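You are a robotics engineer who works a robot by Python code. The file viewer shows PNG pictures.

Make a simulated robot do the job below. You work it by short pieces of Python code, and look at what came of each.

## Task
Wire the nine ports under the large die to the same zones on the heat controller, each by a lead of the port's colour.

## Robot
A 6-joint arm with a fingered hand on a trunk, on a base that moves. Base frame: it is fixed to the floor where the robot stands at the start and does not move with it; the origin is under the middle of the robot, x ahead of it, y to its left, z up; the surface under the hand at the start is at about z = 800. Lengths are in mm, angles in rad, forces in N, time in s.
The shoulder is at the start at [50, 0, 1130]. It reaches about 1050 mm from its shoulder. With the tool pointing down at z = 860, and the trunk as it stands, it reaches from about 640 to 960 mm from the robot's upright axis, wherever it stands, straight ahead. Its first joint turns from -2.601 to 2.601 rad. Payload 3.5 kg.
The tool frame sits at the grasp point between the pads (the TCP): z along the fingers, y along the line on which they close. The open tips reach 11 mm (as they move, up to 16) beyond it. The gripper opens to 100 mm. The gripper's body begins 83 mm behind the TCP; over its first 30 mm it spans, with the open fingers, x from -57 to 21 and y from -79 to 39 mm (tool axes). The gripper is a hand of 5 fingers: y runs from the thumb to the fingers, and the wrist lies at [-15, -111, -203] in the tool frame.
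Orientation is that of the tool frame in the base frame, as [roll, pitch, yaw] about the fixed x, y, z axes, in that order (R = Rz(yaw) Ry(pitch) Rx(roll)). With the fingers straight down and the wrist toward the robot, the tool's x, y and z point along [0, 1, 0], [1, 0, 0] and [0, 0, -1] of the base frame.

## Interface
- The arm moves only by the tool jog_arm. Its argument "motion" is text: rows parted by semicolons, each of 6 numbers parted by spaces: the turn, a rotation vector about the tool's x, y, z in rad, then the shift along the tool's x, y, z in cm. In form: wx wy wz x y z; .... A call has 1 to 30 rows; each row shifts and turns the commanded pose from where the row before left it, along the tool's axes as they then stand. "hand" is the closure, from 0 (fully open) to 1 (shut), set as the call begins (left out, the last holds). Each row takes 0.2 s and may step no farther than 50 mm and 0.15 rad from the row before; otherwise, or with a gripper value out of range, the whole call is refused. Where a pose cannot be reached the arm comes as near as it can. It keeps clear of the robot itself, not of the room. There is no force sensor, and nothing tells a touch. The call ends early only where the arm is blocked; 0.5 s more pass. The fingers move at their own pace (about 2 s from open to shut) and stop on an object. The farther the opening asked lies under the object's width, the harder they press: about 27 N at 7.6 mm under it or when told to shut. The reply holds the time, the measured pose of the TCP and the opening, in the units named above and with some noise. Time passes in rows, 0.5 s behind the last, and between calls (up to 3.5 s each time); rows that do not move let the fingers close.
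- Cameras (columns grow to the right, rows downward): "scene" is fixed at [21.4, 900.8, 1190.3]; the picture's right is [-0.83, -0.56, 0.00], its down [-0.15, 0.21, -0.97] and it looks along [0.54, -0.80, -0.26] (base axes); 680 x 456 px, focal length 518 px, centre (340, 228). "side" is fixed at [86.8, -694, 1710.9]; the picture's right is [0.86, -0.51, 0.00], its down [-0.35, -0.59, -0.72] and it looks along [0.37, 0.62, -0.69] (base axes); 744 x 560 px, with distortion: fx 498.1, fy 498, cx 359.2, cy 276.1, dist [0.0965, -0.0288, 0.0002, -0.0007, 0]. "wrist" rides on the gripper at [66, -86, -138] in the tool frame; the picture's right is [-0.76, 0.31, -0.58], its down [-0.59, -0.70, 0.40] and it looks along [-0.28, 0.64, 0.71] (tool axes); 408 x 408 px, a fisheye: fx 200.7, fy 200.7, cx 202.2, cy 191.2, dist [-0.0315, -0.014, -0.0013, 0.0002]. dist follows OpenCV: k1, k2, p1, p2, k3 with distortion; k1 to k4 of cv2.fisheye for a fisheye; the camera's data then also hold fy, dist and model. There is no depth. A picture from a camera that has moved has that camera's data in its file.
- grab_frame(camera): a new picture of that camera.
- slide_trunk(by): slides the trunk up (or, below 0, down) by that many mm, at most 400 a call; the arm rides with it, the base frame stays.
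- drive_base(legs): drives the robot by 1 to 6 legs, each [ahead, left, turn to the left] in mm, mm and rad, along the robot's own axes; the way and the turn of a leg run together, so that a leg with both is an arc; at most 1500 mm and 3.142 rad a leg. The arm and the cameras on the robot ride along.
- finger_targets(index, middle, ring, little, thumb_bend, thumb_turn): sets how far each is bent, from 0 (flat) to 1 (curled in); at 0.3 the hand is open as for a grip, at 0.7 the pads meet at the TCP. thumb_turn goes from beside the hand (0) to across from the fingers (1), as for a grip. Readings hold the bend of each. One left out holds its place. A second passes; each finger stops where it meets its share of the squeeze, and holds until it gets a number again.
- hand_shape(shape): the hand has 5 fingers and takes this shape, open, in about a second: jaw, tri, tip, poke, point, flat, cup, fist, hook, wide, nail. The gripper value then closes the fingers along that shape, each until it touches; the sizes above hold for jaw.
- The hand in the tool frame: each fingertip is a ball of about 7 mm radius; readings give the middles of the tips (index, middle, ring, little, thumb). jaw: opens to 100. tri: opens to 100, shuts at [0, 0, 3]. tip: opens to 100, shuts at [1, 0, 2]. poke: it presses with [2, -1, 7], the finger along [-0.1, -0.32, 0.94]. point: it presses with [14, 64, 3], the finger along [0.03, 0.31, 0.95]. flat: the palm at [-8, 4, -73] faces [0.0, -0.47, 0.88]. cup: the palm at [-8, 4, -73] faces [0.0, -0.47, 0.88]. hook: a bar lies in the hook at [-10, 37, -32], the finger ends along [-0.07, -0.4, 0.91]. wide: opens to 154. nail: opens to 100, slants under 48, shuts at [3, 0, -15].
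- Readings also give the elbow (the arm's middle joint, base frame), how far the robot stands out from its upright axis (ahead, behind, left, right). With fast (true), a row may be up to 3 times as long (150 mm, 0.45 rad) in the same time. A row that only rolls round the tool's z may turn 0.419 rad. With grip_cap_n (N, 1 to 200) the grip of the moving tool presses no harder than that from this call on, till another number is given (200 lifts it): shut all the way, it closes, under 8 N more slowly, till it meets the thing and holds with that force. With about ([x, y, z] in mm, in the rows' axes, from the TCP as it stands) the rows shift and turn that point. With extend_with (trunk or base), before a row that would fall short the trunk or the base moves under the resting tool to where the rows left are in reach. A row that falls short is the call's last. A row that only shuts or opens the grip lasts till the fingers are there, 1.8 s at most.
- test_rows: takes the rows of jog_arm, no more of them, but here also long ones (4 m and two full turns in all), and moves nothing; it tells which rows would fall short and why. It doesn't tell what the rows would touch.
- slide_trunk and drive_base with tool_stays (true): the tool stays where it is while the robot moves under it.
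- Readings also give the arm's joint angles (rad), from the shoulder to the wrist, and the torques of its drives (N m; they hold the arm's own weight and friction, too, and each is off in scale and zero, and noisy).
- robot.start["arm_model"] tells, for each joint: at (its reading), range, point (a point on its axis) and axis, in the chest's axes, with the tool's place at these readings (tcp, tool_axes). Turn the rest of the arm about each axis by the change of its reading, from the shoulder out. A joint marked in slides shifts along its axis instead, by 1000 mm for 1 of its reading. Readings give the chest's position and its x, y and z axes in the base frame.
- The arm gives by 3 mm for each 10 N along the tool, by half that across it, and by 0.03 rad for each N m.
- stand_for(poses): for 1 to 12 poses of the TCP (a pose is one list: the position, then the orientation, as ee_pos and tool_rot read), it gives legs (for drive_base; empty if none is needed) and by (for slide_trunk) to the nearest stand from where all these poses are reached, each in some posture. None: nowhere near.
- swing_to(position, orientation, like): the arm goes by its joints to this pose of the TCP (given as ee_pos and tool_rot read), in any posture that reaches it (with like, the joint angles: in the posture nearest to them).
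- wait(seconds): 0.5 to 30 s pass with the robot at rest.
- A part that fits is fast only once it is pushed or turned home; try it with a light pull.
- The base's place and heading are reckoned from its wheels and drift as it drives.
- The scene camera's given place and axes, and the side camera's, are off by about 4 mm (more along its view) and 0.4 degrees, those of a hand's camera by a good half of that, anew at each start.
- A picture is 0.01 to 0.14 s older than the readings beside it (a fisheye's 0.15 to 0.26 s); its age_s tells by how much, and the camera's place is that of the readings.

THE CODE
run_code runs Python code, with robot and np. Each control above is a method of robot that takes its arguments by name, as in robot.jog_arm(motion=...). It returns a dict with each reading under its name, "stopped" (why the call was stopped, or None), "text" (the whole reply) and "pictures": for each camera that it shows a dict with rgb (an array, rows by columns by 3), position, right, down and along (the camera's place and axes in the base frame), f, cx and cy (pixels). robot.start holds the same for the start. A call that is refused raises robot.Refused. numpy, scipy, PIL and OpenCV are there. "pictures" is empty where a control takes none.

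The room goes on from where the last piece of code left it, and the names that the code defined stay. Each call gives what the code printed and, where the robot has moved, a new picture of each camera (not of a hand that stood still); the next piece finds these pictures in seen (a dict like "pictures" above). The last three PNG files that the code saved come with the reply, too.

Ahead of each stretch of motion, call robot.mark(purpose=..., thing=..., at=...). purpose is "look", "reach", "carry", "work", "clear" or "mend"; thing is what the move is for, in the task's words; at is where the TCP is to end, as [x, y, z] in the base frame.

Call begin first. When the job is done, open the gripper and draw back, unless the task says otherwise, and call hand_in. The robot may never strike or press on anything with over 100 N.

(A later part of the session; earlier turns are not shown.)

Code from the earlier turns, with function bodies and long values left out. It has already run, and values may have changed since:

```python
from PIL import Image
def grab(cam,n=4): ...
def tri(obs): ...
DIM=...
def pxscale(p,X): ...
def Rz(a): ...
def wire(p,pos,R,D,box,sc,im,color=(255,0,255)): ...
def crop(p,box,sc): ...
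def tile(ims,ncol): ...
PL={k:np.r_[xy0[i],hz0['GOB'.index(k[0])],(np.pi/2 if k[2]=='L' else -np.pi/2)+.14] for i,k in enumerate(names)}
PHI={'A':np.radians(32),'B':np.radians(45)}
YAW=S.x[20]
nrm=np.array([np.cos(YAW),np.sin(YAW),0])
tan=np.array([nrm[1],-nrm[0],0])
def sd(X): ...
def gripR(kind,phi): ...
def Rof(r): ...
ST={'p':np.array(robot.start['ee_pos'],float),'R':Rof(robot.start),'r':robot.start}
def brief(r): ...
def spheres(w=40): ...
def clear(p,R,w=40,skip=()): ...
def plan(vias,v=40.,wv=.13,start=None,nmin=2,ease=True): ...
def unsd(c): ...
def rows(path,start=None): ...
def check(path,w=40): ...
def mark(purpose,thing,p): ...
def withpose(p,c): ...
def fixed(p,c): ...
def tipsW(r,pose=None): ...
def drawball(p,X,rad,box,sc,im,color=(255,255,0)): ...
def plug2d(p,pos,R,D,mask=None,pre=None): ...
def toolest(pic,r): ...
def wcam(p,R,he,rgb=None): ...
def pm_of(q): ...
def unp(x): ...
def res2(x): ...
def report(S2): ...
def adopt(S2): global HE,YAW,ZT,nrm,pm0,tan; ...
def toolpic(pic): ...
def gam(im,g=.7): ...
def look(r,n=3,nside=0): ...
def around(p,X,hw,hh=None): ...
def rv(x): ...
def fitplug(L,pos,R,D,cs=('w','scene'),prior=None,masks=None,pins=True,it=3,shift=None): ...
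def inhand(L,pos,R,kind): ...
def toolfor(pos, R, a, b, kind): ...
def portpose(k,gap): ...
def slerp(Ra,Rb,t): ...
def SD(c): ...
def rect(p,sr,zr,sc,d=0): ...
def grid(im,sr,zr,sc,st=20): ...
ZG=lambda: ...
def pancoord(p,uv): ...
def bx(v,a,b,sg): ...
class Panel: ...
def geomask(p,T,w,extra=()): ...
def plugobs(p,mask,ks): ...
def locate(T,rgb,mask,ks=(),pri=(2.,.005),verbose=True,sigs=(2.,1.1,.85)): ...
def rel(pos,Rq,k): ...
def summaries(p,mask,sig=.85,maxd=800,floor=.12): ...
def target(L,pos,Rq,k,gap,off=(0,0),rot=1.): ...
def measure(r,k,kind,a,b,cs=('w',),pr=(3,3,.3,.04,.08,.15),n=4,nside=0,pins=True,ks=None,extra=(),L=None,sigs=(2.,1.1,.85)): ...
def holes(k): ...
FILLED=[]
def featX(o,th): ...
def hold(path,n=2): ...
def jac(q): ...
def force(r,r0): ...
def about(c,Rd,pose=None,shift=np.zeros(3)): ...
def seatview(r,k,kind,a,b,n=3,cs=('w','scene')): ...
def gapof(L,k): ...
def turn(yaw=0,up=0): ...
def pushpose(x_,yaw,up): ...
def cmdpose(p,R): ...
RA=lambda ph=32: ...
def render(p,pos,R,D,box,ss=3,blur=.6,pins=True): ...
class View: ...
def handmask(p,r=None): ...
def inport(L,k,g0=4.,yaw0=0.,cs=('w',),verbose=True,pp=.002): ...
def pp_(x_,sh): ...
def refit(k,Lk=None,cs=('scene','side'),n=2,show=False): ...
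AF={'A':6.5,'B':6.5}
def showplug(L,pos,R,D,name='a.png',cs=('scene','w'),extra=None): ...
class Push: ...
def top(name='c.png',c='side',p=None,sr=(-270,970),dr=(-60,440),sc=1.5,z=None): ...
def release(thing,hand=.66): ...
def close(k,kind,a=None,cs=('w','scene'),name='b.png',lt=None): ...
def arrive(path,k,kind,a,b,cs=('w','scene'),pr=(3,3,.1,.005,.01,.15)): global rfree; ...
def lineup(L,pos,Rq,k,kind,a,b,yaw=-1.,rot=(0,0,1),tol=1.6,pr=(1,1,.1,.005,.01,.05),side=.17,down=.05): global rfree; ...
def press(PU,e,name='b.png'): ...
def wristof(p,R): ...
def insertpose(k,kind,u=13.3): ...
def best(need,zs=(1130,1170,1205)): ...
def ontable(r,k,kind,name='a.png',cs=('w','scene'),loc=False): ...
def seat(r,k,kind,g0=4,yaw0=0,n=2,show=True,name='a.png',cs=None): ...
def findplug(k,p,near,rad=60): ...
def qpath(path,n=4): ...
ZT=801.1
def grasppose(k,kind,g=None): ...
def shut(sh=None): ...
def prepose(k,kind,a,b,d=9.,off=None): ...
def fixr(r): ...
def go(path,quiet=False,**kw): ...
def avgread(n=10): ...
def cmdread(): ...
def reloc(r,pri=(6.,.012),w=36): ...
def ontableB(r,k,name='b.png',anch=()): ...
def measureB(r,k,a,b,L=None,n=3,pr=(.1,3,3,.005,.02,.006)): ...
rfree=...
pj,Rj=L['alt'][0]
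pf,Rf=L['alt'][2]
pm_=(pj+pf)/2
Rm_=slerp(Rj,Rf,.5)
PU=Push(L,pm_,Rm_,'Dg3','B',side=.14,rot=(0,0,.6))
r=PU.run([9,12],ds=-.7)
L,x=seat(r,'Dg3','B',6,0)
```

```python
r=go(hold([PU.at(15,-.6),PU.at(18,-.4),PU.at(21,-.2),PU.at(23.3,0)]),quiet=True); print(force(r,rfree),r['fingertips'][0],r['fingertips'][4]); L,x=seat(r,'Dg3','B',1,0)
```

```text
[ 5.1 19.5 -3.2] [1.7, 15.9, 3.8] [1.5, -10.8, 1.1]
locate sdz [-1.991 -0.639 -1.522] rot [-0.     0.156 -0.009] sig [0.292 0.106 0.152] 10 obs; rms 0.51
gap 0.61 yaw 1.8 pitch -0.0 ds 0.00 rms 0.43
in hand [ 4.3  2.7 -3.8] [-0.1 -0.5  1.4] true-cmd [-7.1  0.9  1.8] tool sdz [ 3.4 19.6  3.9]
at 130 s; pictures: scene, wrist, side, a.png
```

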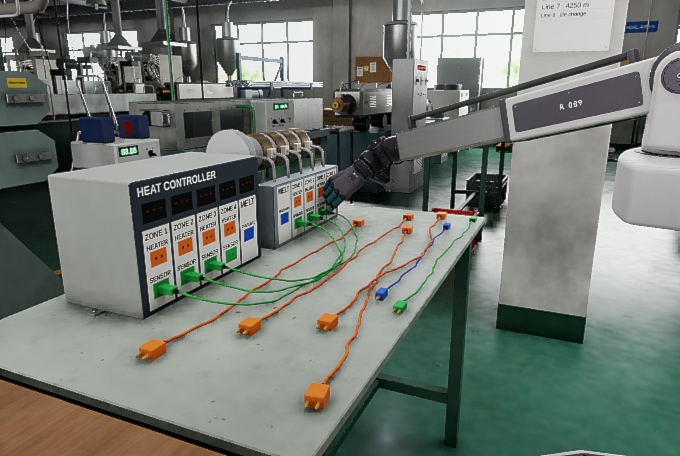

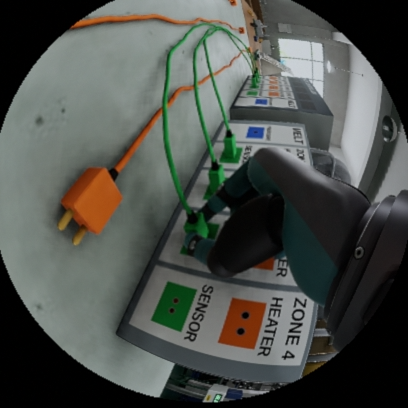

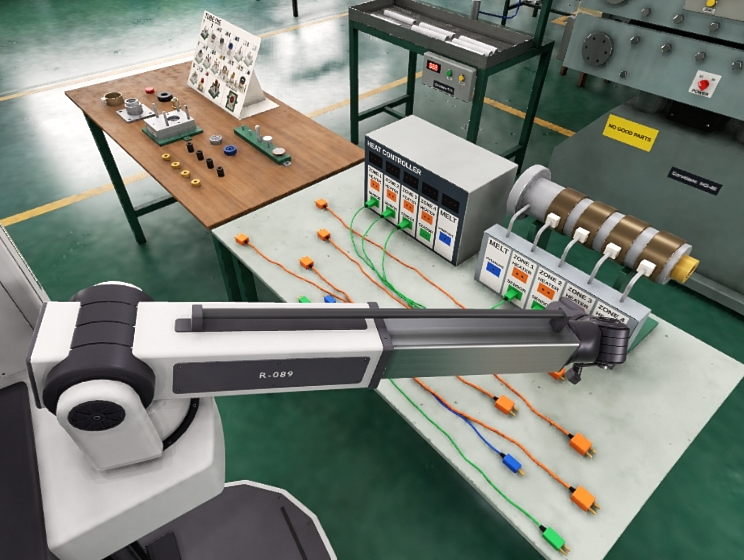

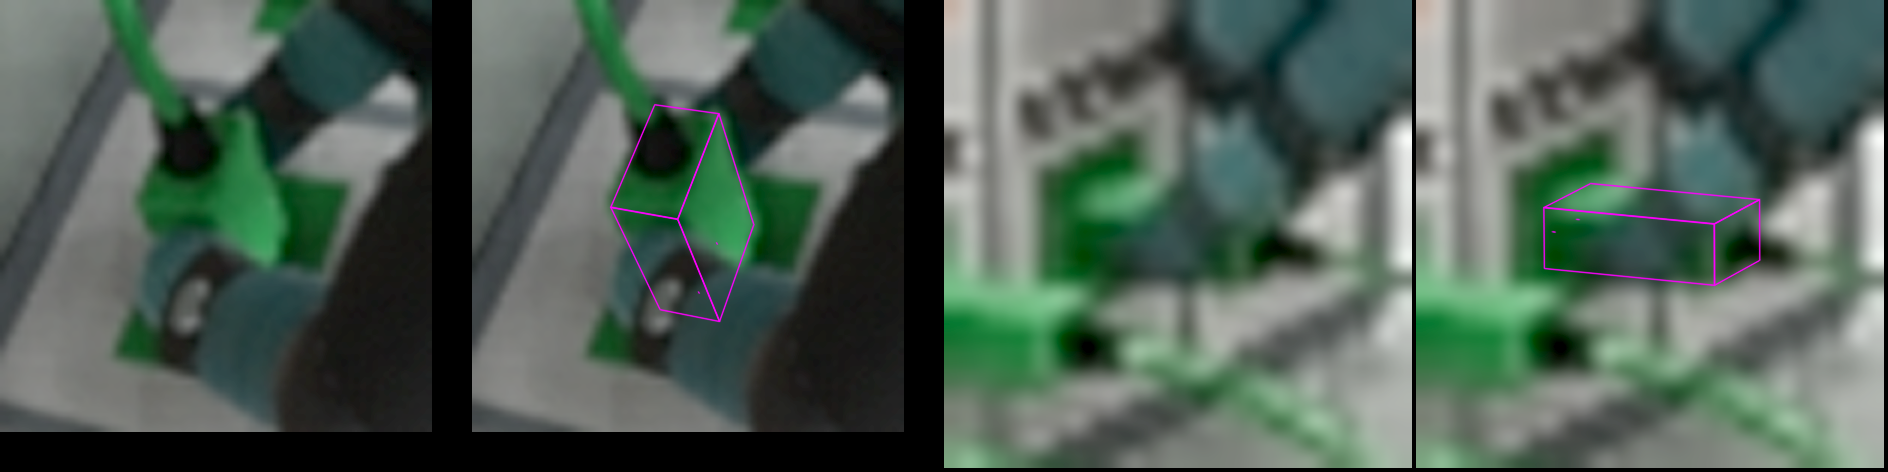

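```python
r=PU.run([19,15,11.3],ds=-.3); L,x=seat(r,'Dg3','B',0,0); PU.adj=PU.adj-tan*.3
Lk={c:fixed(grab(c,3),c) for c in ('scene','side')}
for k_ in ['BaR','OcR','OdR','ObR']: refit(k_,Lk)
top(p=Lk['scene'],name='c.png')
```

```text
u 11.3 F [ 0.6 -3.5 -3.7] tips [1.3, 16.0, 3.4] [0.2, -10.9, 0.9]
locate sdz [-0.698 -0.196 -0.766] rot [0.031 0.181 0.008] sig [0.302 0.105 0.161] 10 obs; rms 0.6
gap 1.66 yaw 1.1 pitch -0.0 ds 0.02 rms 0.43
in hand [ 5.8  2.9 -2.7] [ 0.  -0.1  1.2] true-cmd [2.4 0.6 0.1] tool sdz [ 3.4 22.3  2.7]
BaR moved [-0. -0.] 0.1 now [762.4 342.4 807.4] -89.3
OcR moved [-0.1  0. ] 0.0 now [678.2 251.5 808.8] -83.6
OdR moved [-0. -0.] 0.0 now [878.6 300.4 808.8] -89.1
ObR moved [-0.  0.] -0.0 now [821.5 211.6 808.8] -91.0
at 131 s; pictures: scene, wrist, side, a.png, c.png
```

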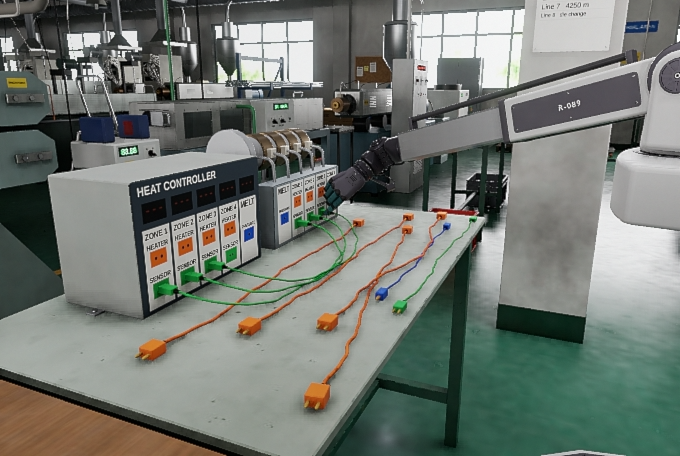

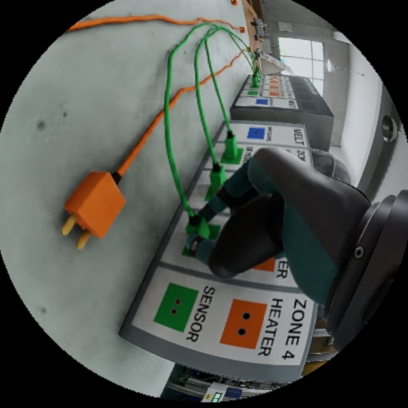

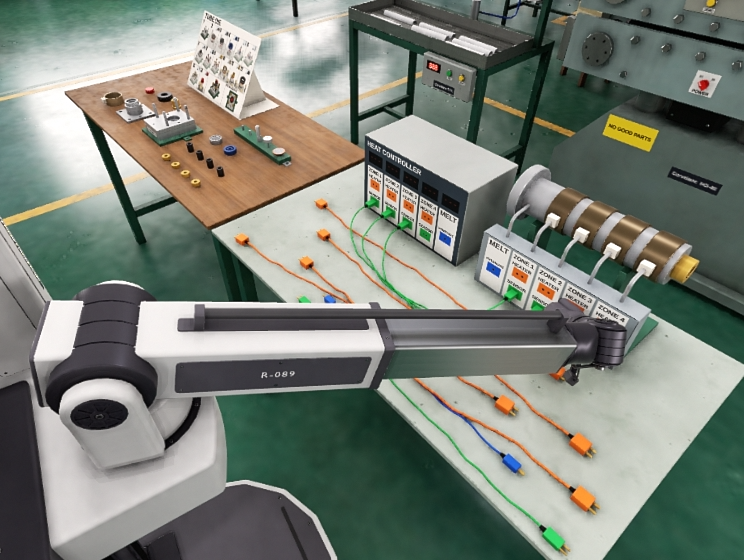

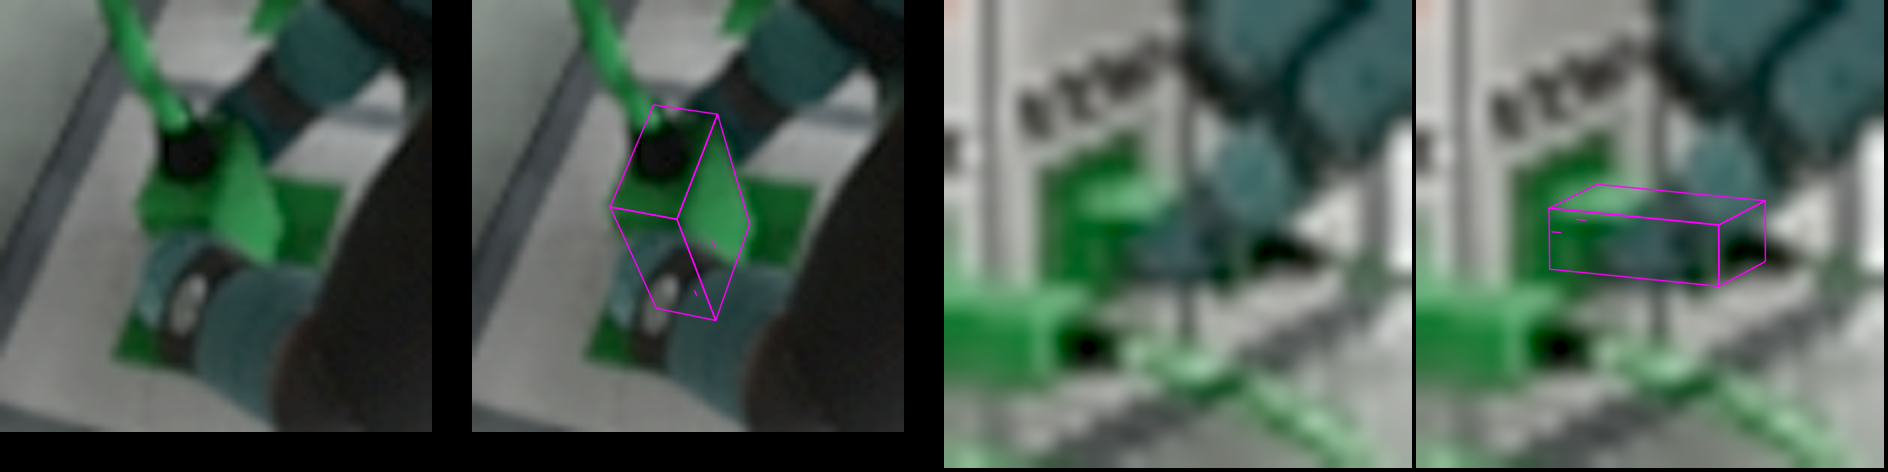

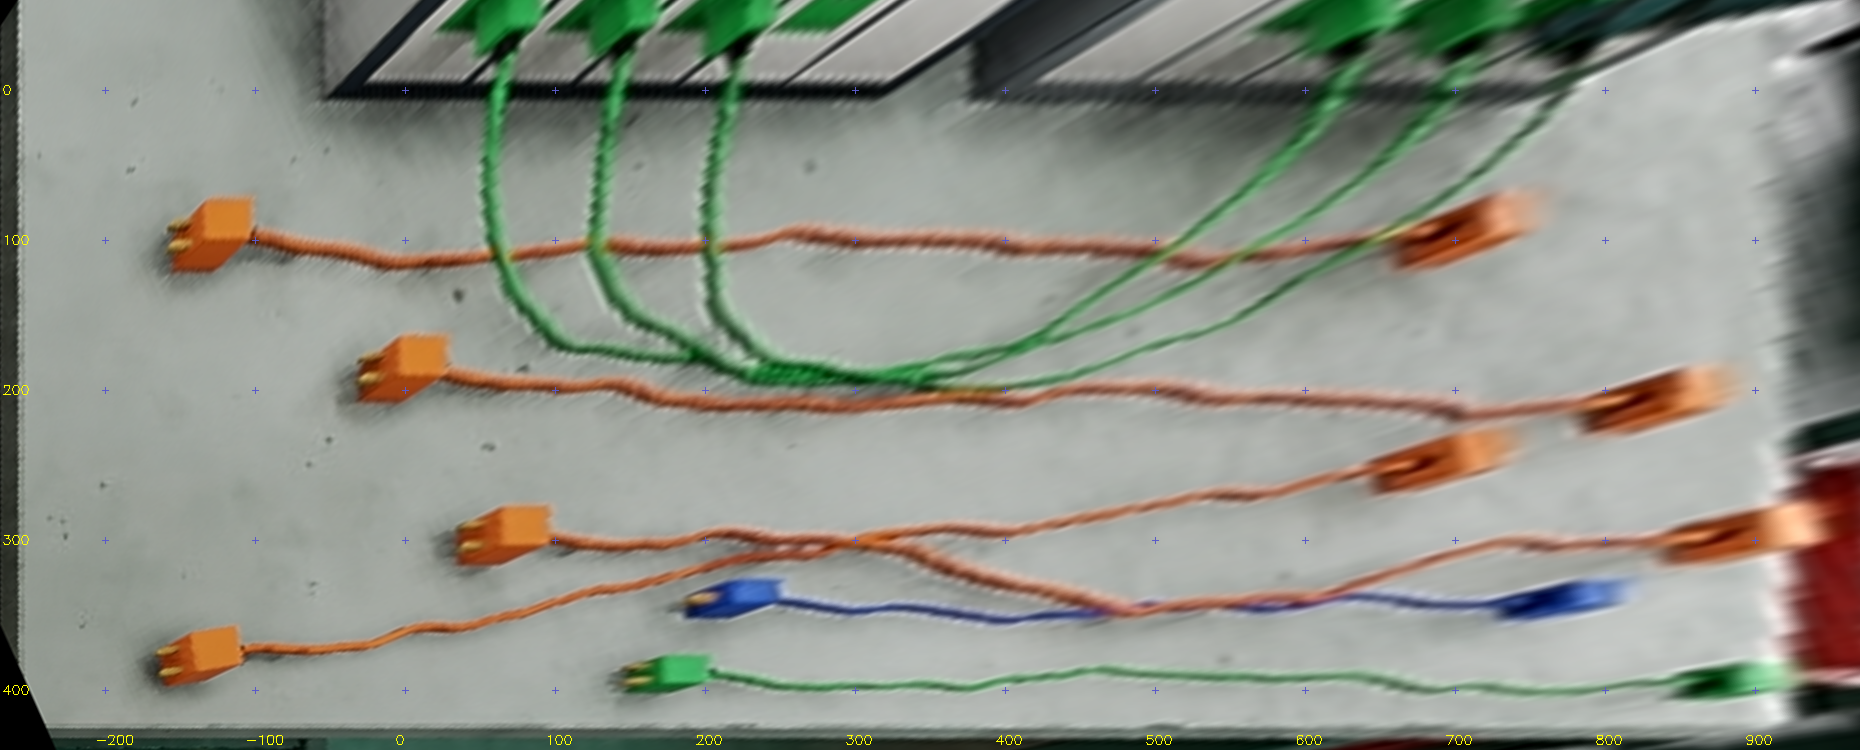

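```python
def release(thing,hand=.66,u=13.2):
    FILLED.append(PU.k); mark('clear',thing,ST['p']-nrm*20+[0,0,30])
    return go([PU.at(u-.4),PU.at(u),PU.at(u)],hand=hand,quiet=True)
def grasppose(k,kind,g=None):
    g=PL[k] if g is None else g; Rp=Rz(g[3]); p=g[:3]-AF[kind]*Rp[:,0]-(.3 if kind=='A' else -.3)*Rp[:,1]; p[2]=ZT+{'G':10.,'B':10.5,'O':11.}[k[0]]
    return p,Rp@gripR(kind,PHI[kind])
k='BaR'; gp,gR=cmdpose(*grasppose(k,'B')); st=PU.at(13.8); c0=sd(st[0]); c1=sd(gp)
vias=[(SD(c0+[2,22,30]),st[1]),(SD([725,200,890]),slerp(st[1],gR,.55)),(gp+[0,0,24]+tan*8+nrm*3,gR),(gp,gR)]
path=plan(vias,start=st); print([int(np.linalg.norm(wristof(*t_)-[26,-191,1207])) for t_ in path])
r=release('green lead plug in die zone 3',.68,13.8)
ok=check(path,33); print(qpath(path,2))
if ok:
    mark('reach','blue lead plug for the die melt port',gp); r=go(hold(path),quiet=True); print(r['joint angles'],r['chest position']); L,aw,bw,bs=ontableB(r,k)
```

```text
[774, 742, 703, 673, 646, 622, 599, 577, 554, 533, 516, 501, 490, 483, 486, 489]
16 rows; clearance {'diebox': (20.8, 10, 0), 'cond': (49.8, 10, 0), 'table': (1.0, 4, 15)} every row is in reach
[[ 0.31  1.33  0.29  0.97 -1.22 -2.61]
 [ 0.36  1.34  0.22  0.97 -1.15 -2.54]
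 [ 0.38  1.32  0.17  0.96 -0.96 -2.41]
 [ 0.39  1.31  0.12  0.91 -0.75 -2.24]
 [ 0.39  1.29  0.07  0.8  -0.55 -2.  ]
 [ 0.38  1.25  0.04  0.52 -0.37 -1.61]
 [ 0.37  1.19  0.01 -0.11 -0.26 -0.85]
 [ 0.37  1.09  0.01 -0.73 -0.22 -0.16]
 [ 0.36  1.07  0.01 -0.82 -0.21 -0.07]]
[0.358, 1.07, 0.0, 0.009, -0.798, -0.201, -0.086] [-27.4, -190.6, 1205.8]
locate sdz [-0.385  0.789 -0.007] rot [-0.011  0.042  0.147] sig [0.57  0.735 0.777] 18 obs; rms 0.86
side [ 7.1  1.5 -3.7] [ 0.   0.  -1.4] moved [0.5 0.4] | wrist [ 7.1  1.6 -1.7] [ 0.1 -0.  -1.4] true-cmd [-1.4 -0.3 -0.2]
at 136 s; pictures: scene, wrist, side, b.png
```

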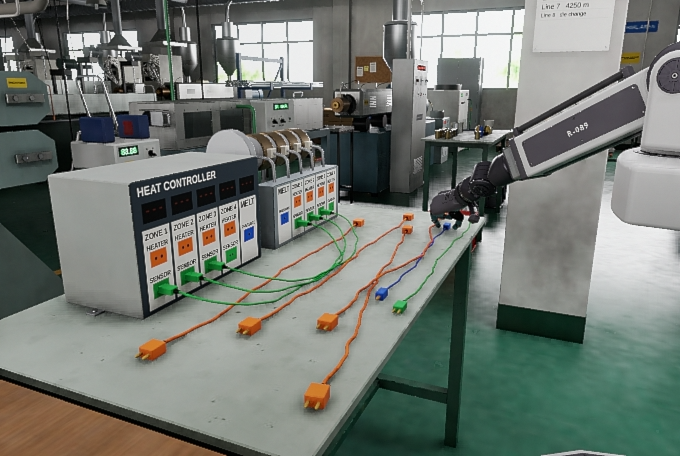

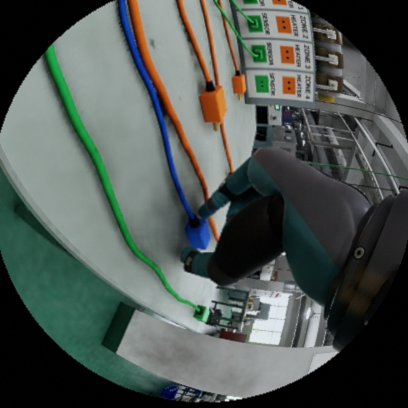

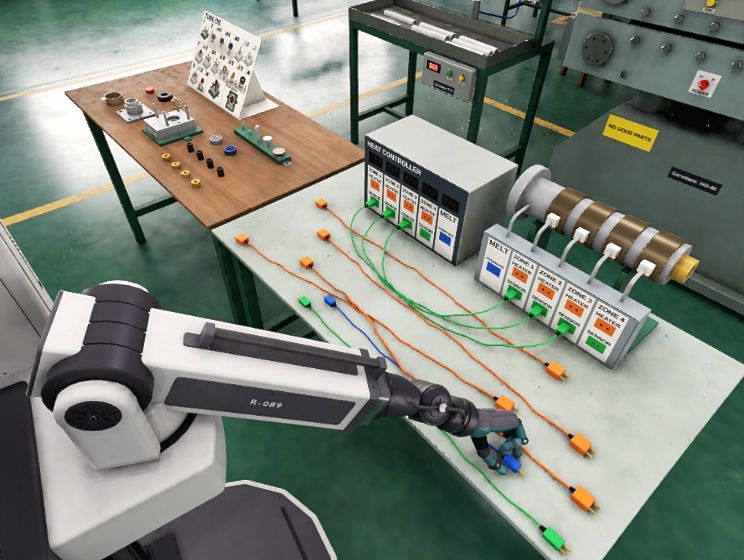

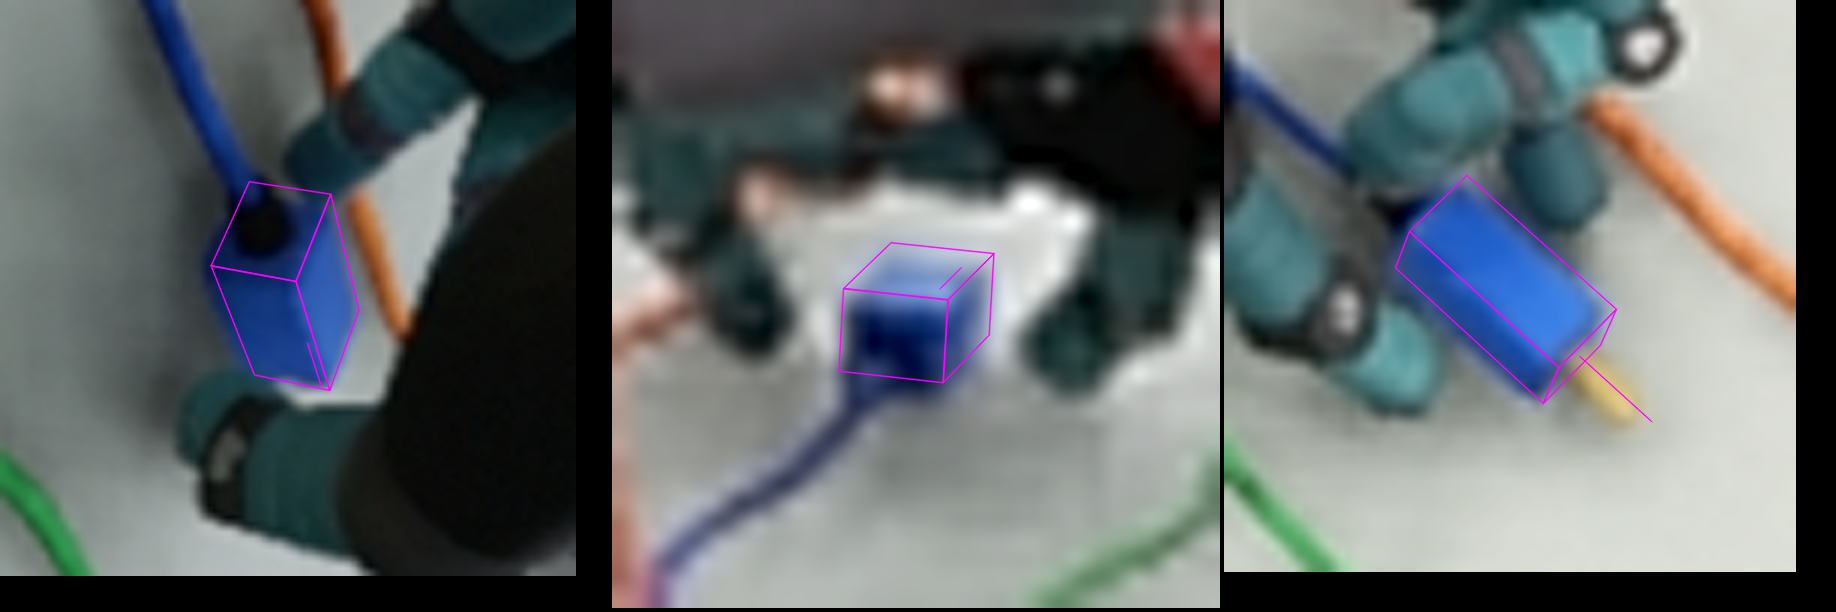

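```python
r=shut(); L,aw,bw,bs=ontableB(r,k)
def gaps(ks,Lk=None,cs=('side','scene'),name='c.png',n=5):
    Lk=Lk or {c:fixed(grab(c,n),c) for c in cs}; ims=[]
    for j in ks:
        print(j,end=' '); x,(pos,Rq)=inport(Lk,j,0.5,0,cs=cs)
        for c in cs:
            hw=int(pxscale(Lk[c],pos)*30)+3; sc=int(320/2/hw); bb=around(Lk[c],pos,hw); im=gam(crop(Lk[c],bb,sc),.8); wire(Lk[c],pos,Rq,dict(DIM[j[1].upper()],pl=max(x[0],.1)),bb,sc,im); ims.append(im)
    Image.fromarray(tile(ims,6)).save(name); return Lk
gaps(FILLED);
```

```text
closed w 13.6 [1.1, 15.3, 2.5] [-2.4, -10.8, 2.2]
locate sdz [-0.447  1.109  2.125] rot [ 0.012 -0.139  0.191] sig [0.582 0.752 0.873] 17 obs; rms 0.9
side [ 6.4  5.6 -5.6] [-0.1  0.   6.1] moved [-0.4  4.1] | wrist [ 6.4  5.1 -5.3] [-0.1  0.   6.1] true-cmd [-1.7 -0.2  1.7]
Cg1 gap 0.66 yaw -0.8 pitch 0.0 ds 0.04 rms 0.71
Cg2 gap -0.49 yaw -0.1 pitch -0.1 ds -0.00 rms 0.66
Cg3 gap 0.13 yaw -0.4 pitch -0.0 ds -0.03 rms 0.65
Dg1 gap 1.08 yaw -0.6 pitch -0.0 ds -0.07 rms 0.59
Dg2 gap 1.68 yaw 0.4 pitch -0.1 ds -0.05 rms 0.58
Dg3 gap 1.91 yaw 0.5 pitch -0.0 ds -0.09 rms 0.56
at 139 s; pictures: scene, wrist, side, b.png, c.png
```

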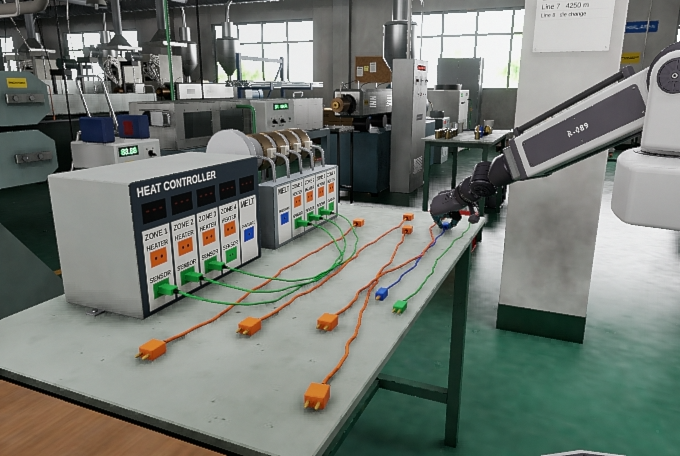

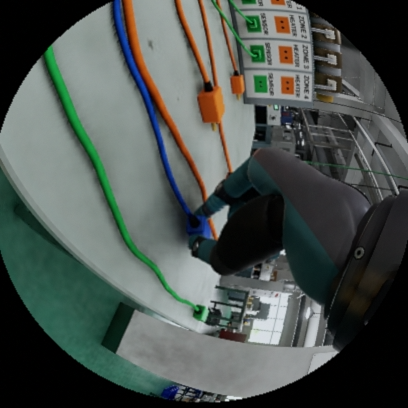

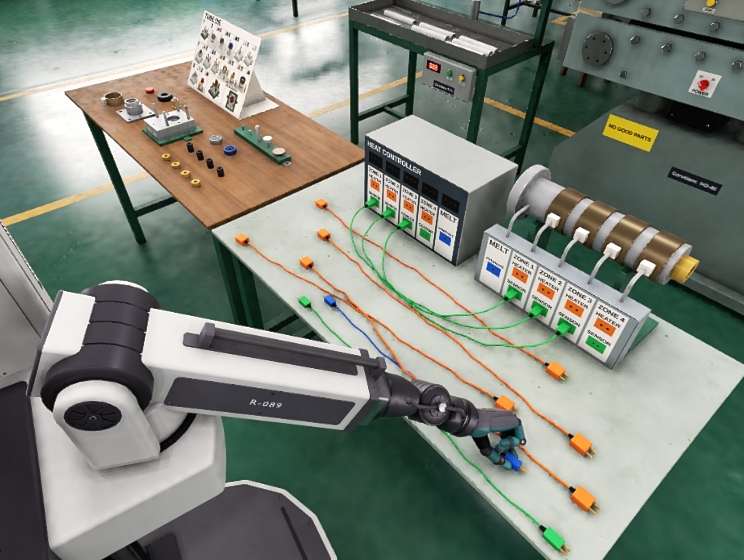

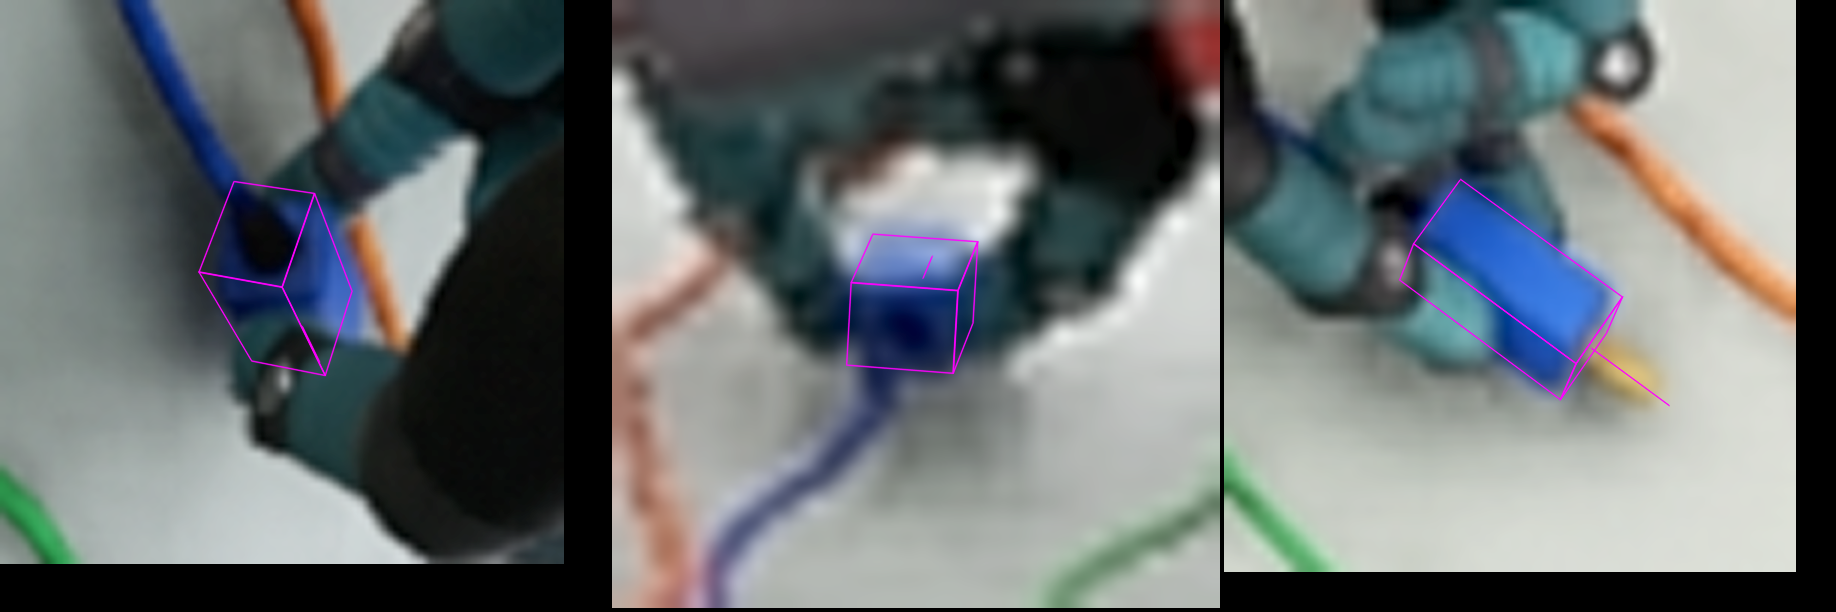

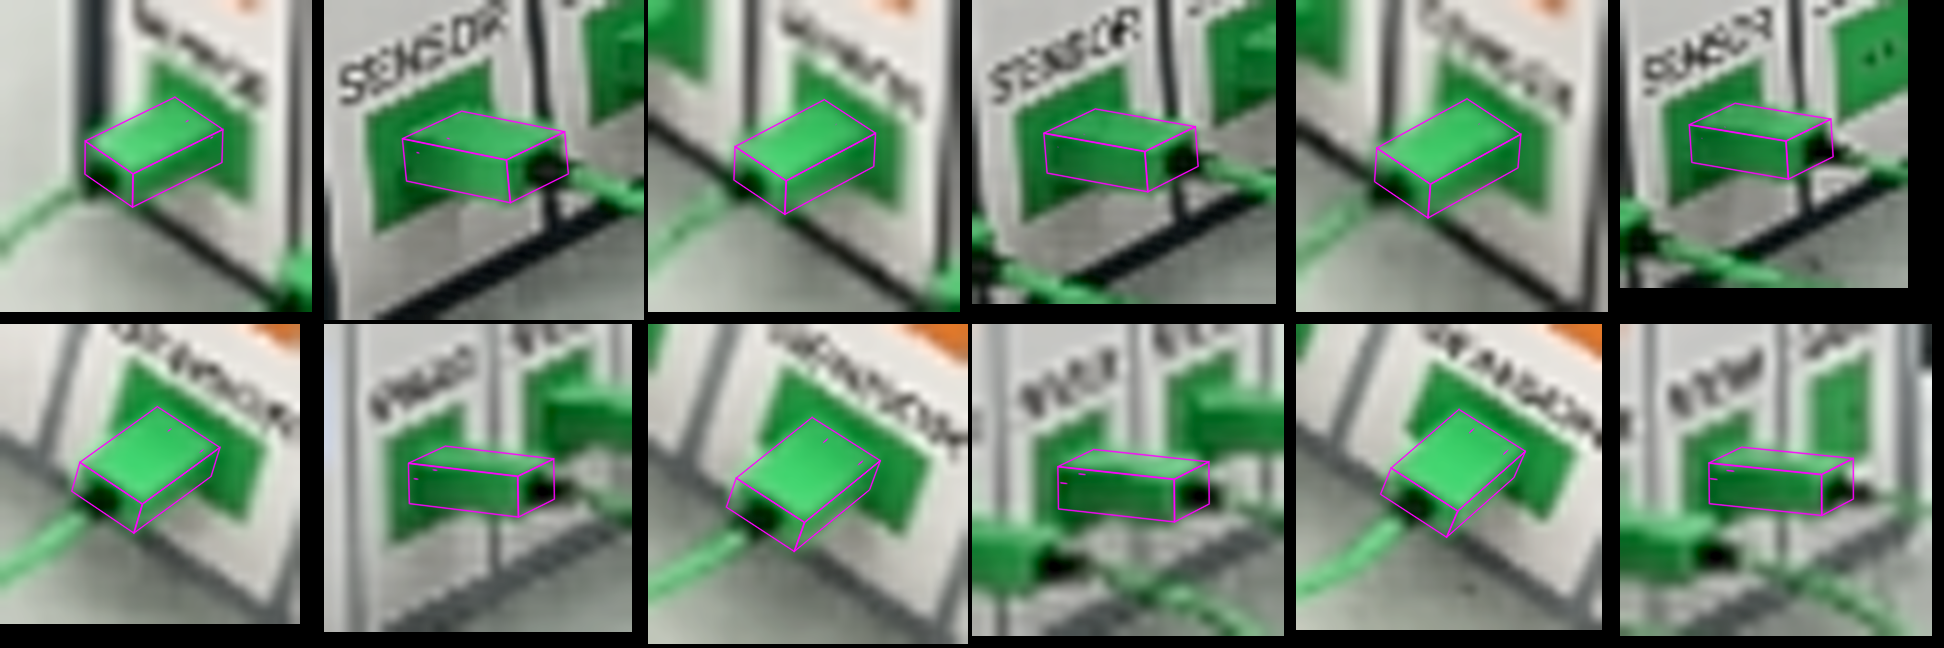

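```python
aw=np.array([6.6,4.8,-4.]); bw=np.radians([0,0,6.])
pe,Re=prepose('Db0','B',aw,bw,d=7.,off=np.array([.2,.5,0.])); c0=sd(ST['p']); c1=sd(pe)
vias=[(ST['p']+[0,0,26]+nrm*6+tan*3,ST['R']),(SD([690,275,878]),slerp(ST['R'],Re,.3)),(SD([520,140,885]),slerp(ST['R'],Re,.8)),(pe-nrm*18,Re),(pe,Re)]
path=plan(vias,v=36); print([int(np.linalg.norm(wristof(*t_)-[25,-191,1206])) for t_ in path]); ok=check(path,20); print(qpath(path,2))
if ok:
    mark('carry','blue lead plug to the die melt port',pe); r=go(hold(path),quiet=True); rfree=r; print(r['width'],r['fingertips'][0],r['fingertips'][4]); L,pos,Rq=measureB(r,'Db0',aw,bw,pr=(.5,3,3,.1,.04,.05))
```

```text
[485, 480, 476, 475, 479, 488, 499, 512, 528, 546, 568, 592, 617, 647, 671, 681]
16 rows; clearance {'diebox': (29.5, 10, 15), 'cond': (51.0, 10, 15), 'table': (18.0, 4, 0)} would fall short: row 2, 4 (row 2: joint 3 at its end (1 is at the shoulder); short by 12.0 mm and 0.017 rad; another posture of the arm reaches the last pose; with extend_with the robot looks for a place from which the rows are in reach)
[[ 0.36  1.11  0.   -0.7  -0.23 -0.18]
 [ 0.34  1.19 -0.01 -0.05 -0.25 -0.92]
 [ 0.31  1.21 -0.    0.54 -0.34 -1.63]
 [ 0.26  1.24  0.02  0.79 -0.47 -1.97]
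 [ 0.2   1.26  0.05  0.88 -0.6  -2.14]
 [ 0.13  1.29  0.09  0.93 -0.73 -2.25]
 [ 0.06  1.3   0.14  0.96 -0.85 -2.35]
 [ 0.02  1.31  0.19  0.96 -0.91 -2.38]
 [ 0.02  1.32  0.2   0.96 -0.91 -2.37]]
at 139 s; pictures: scene, wrist, side
```

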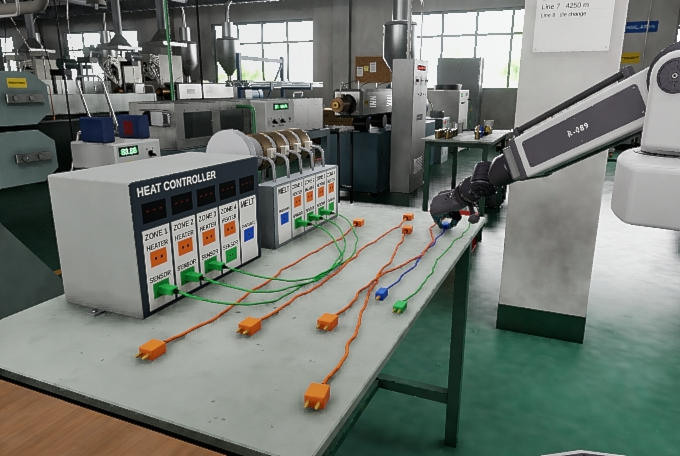

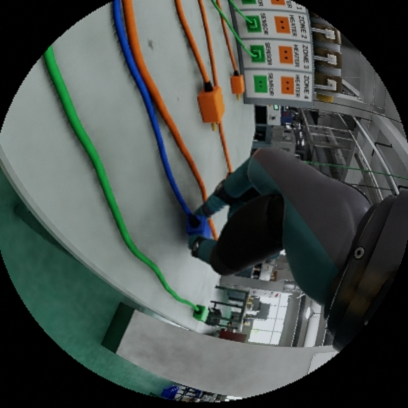

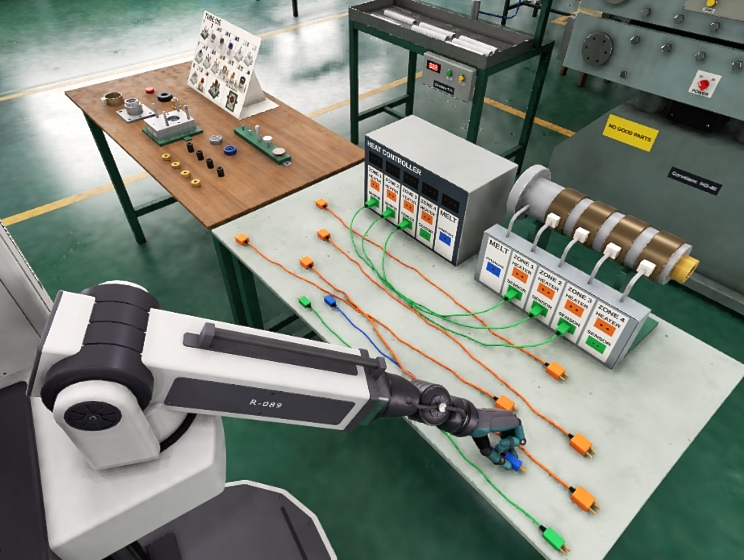

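```python
vias=[(ST['p']+[0,0,24]+nrm*13+tan*3,ST['R']),(SD([715,255,872]),slerp(ST['R'],Re,.3)),(SD([530,135,885]),slerp(ST['R'],Re,.8)),(pe-nrm*18,Re),(pe,Re)]
path=plan(vias,v=36); print([int(np.linalg.norm(wristof(*t_)-[25,-191,1206])) for t_ in path]); ok=check(path,20)
if ok:
    mark('carry','blue lead plug to the die melt port',pe); r=go(hold(path),quiet=True); rfree=r; print(r['width'],r['fingertips'][0],r['fingertips'][4]); L,pos,Rq=measureB(r,'Db0',aw,bw,pr=(.5,3,3,.1,.04,.05))
```

```text
[488, 493, 496, 500, 507, 516, 524, 532, 540, 551, 564, 582, 601, 622, 648, 671, 681]
17 rows; clearance {'diebox': (29.5, 10, 16), 'cond': (51.0, 10, 16), 'table': (16.1, 4, 0)} every row is in reach
0.0 [5.9, -17.3, -8.8] [-6.1, 0.0, 0.5]
locate sdz [-1.239 -1.621 -1.004] rot [0.097 0.193 0.043] sig [0.161 0.074 0.156] 23 obs; rms 0.7
in hand [ 4.42 24.67 -8.84] [31.3 -2.3 81.8] sig [0.49 0.39 0.59 0.03 0.04 0.03]
pin tip ds -46.69 d 28.79 dz 5.36; roll/pitch/yaw [31.2 -3.5 76. ]
joint: pin tip ds -43.56 d 38.36 dz 6.28; roll/pitch/yaw [28.5 -0.7 78. ] [-4.9  8.2  1.5] [0.26 0.35 0.23 0.01 0.01 0.01]
scene: pin tip ds -55.58 d 24.94 dz 12.97; roll/pitch/yaw [31.  -3.5 76.5] [11.7 -0.   4.1]
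free: pin tip ds -43.92 d 39.95 dz 7.15; roll/pitch/yaw [ 21.2 -11.4  80.6] [ 0.3 -0.5 -0.9]
true-cmd [0.09  0.925 0.136]
at 143 s; pictures: scene, wrist, side, a.png
```

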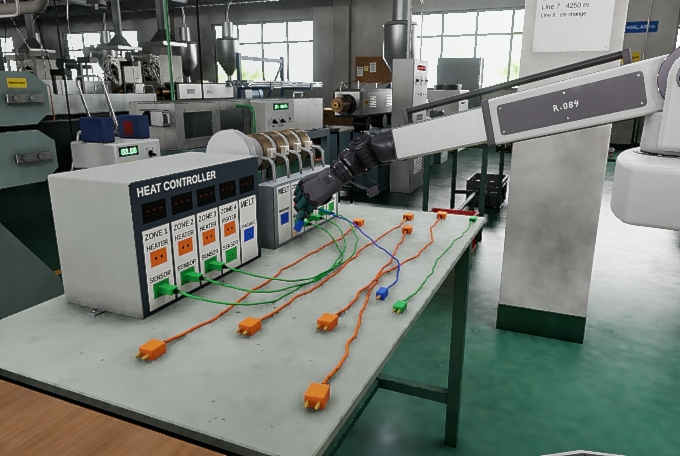

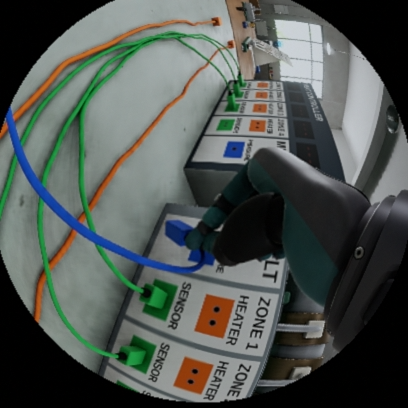

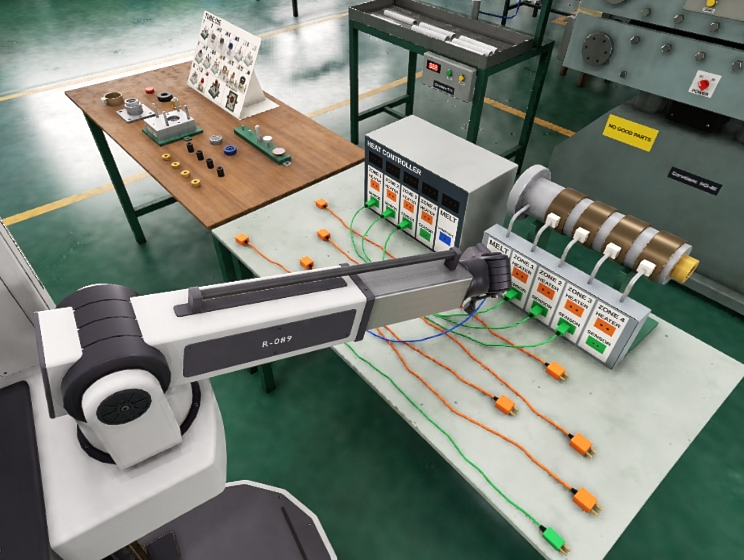

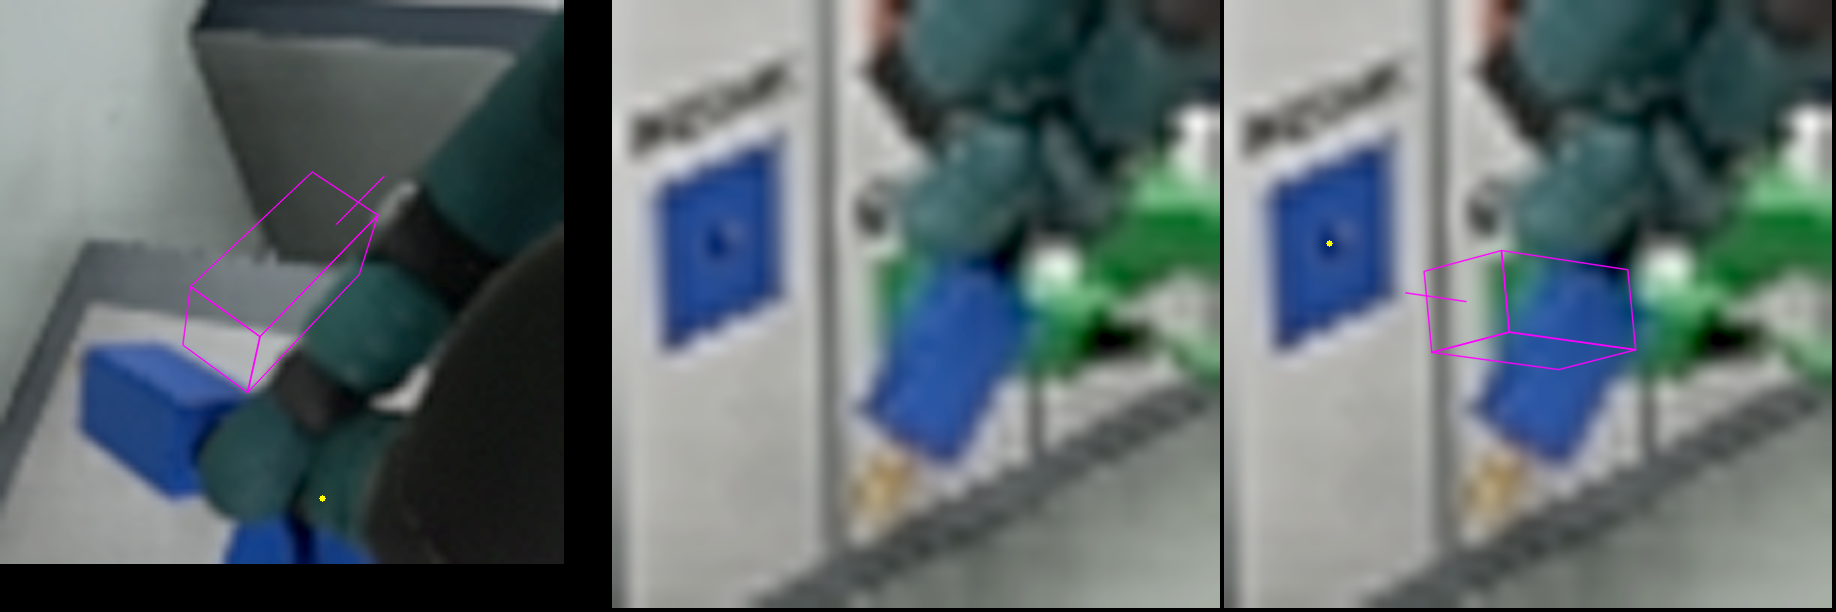

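```python
Lq=L; Sc=fixed(grab('scene',6),'scene'); Sd=fixed(grab('side',4),'side')
ims=[gam(crop(Lq['w'],(140,180,260,300),7),.6),gam(crop(Sc,(280,185,370,275),9),.7)]
Image.fromarray(tile(ims,2)).save('a.png')
X=tri([(Lq['w'],(178,233)),(Sc,(298.5,226))]); print(X); X=X[0] if isinstance(X,tuple) else X; print(sd(X),sd(ST['p']))
best_=[]
for yw in (30,60,90):
  for pt in (30,55):
    for ro in (0,45,90,135):
        R0=Rz(YAW+np.radians(yw))@rv([0,np.radians(pt),0])@rv([np.radians(ro),0,0])
        p1,R1,x,sg=fitplug(Lq,X,R0,DIM['B'],cs=('w','scene'),prior=[6,6,6,.6,.6,.6])
        e=np.mean(np.concatenate([View(Lq[c],p1,R1,DIM['B'],handmask(Lq[c])).res(p1,R1,DIM['B']) for c in ('w','scene')])**2); best_.append((e,p1,R1))
best_.sort(key=lambda t:t[0])
for e,p1,R1 in best_[:5]: print(round(e,3),sd(p1).round(1),(Rz(YAW).T@R1).T.round(2).tolist())
showplug(Lq,*best_[0][1:],DIM['B'],name='b.png',cs=('w','scene'))
top(p=Sd)
```

```text
(array([808.056, -82.266, 851.349]), [array([0.04, 0.02]), array([0.01, 0.01])])
[446.231  36.035 851.349] [444.326  43.586 873.261]
0.381 [446.2  38.  853.4] [[0.36, 0.38, -0.85], [-0.69, 0.73, 0.03], [0.63, 0.58, 0.52]]
0.382 [446.2  38.  853.5] [[0.36, 0.38, -0.85], [-0.69, 0.73, 0.04], [0.63, 0.57, 0.52]]
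0.382 [446.2  38.  853.5] [[0.36, 0.38, -0.85], [-0.69, 0.73, 0.04], [0.63, 0.57, 0.52]]
0.383 [446.2  38.  853.5] [[0.35, 0.37, -0.86], [-0.69, 0.72, 0.03], [0.63, 0.58, 0.51]]
0.384 [446.2  37.9 853.5] [[0.35, 0.38, -0.86], [-0.68, 0.73, 0.04], [0.64, 0.57, 0.52]]
at 143 s; pictures: a.png, b.png, c.png
```

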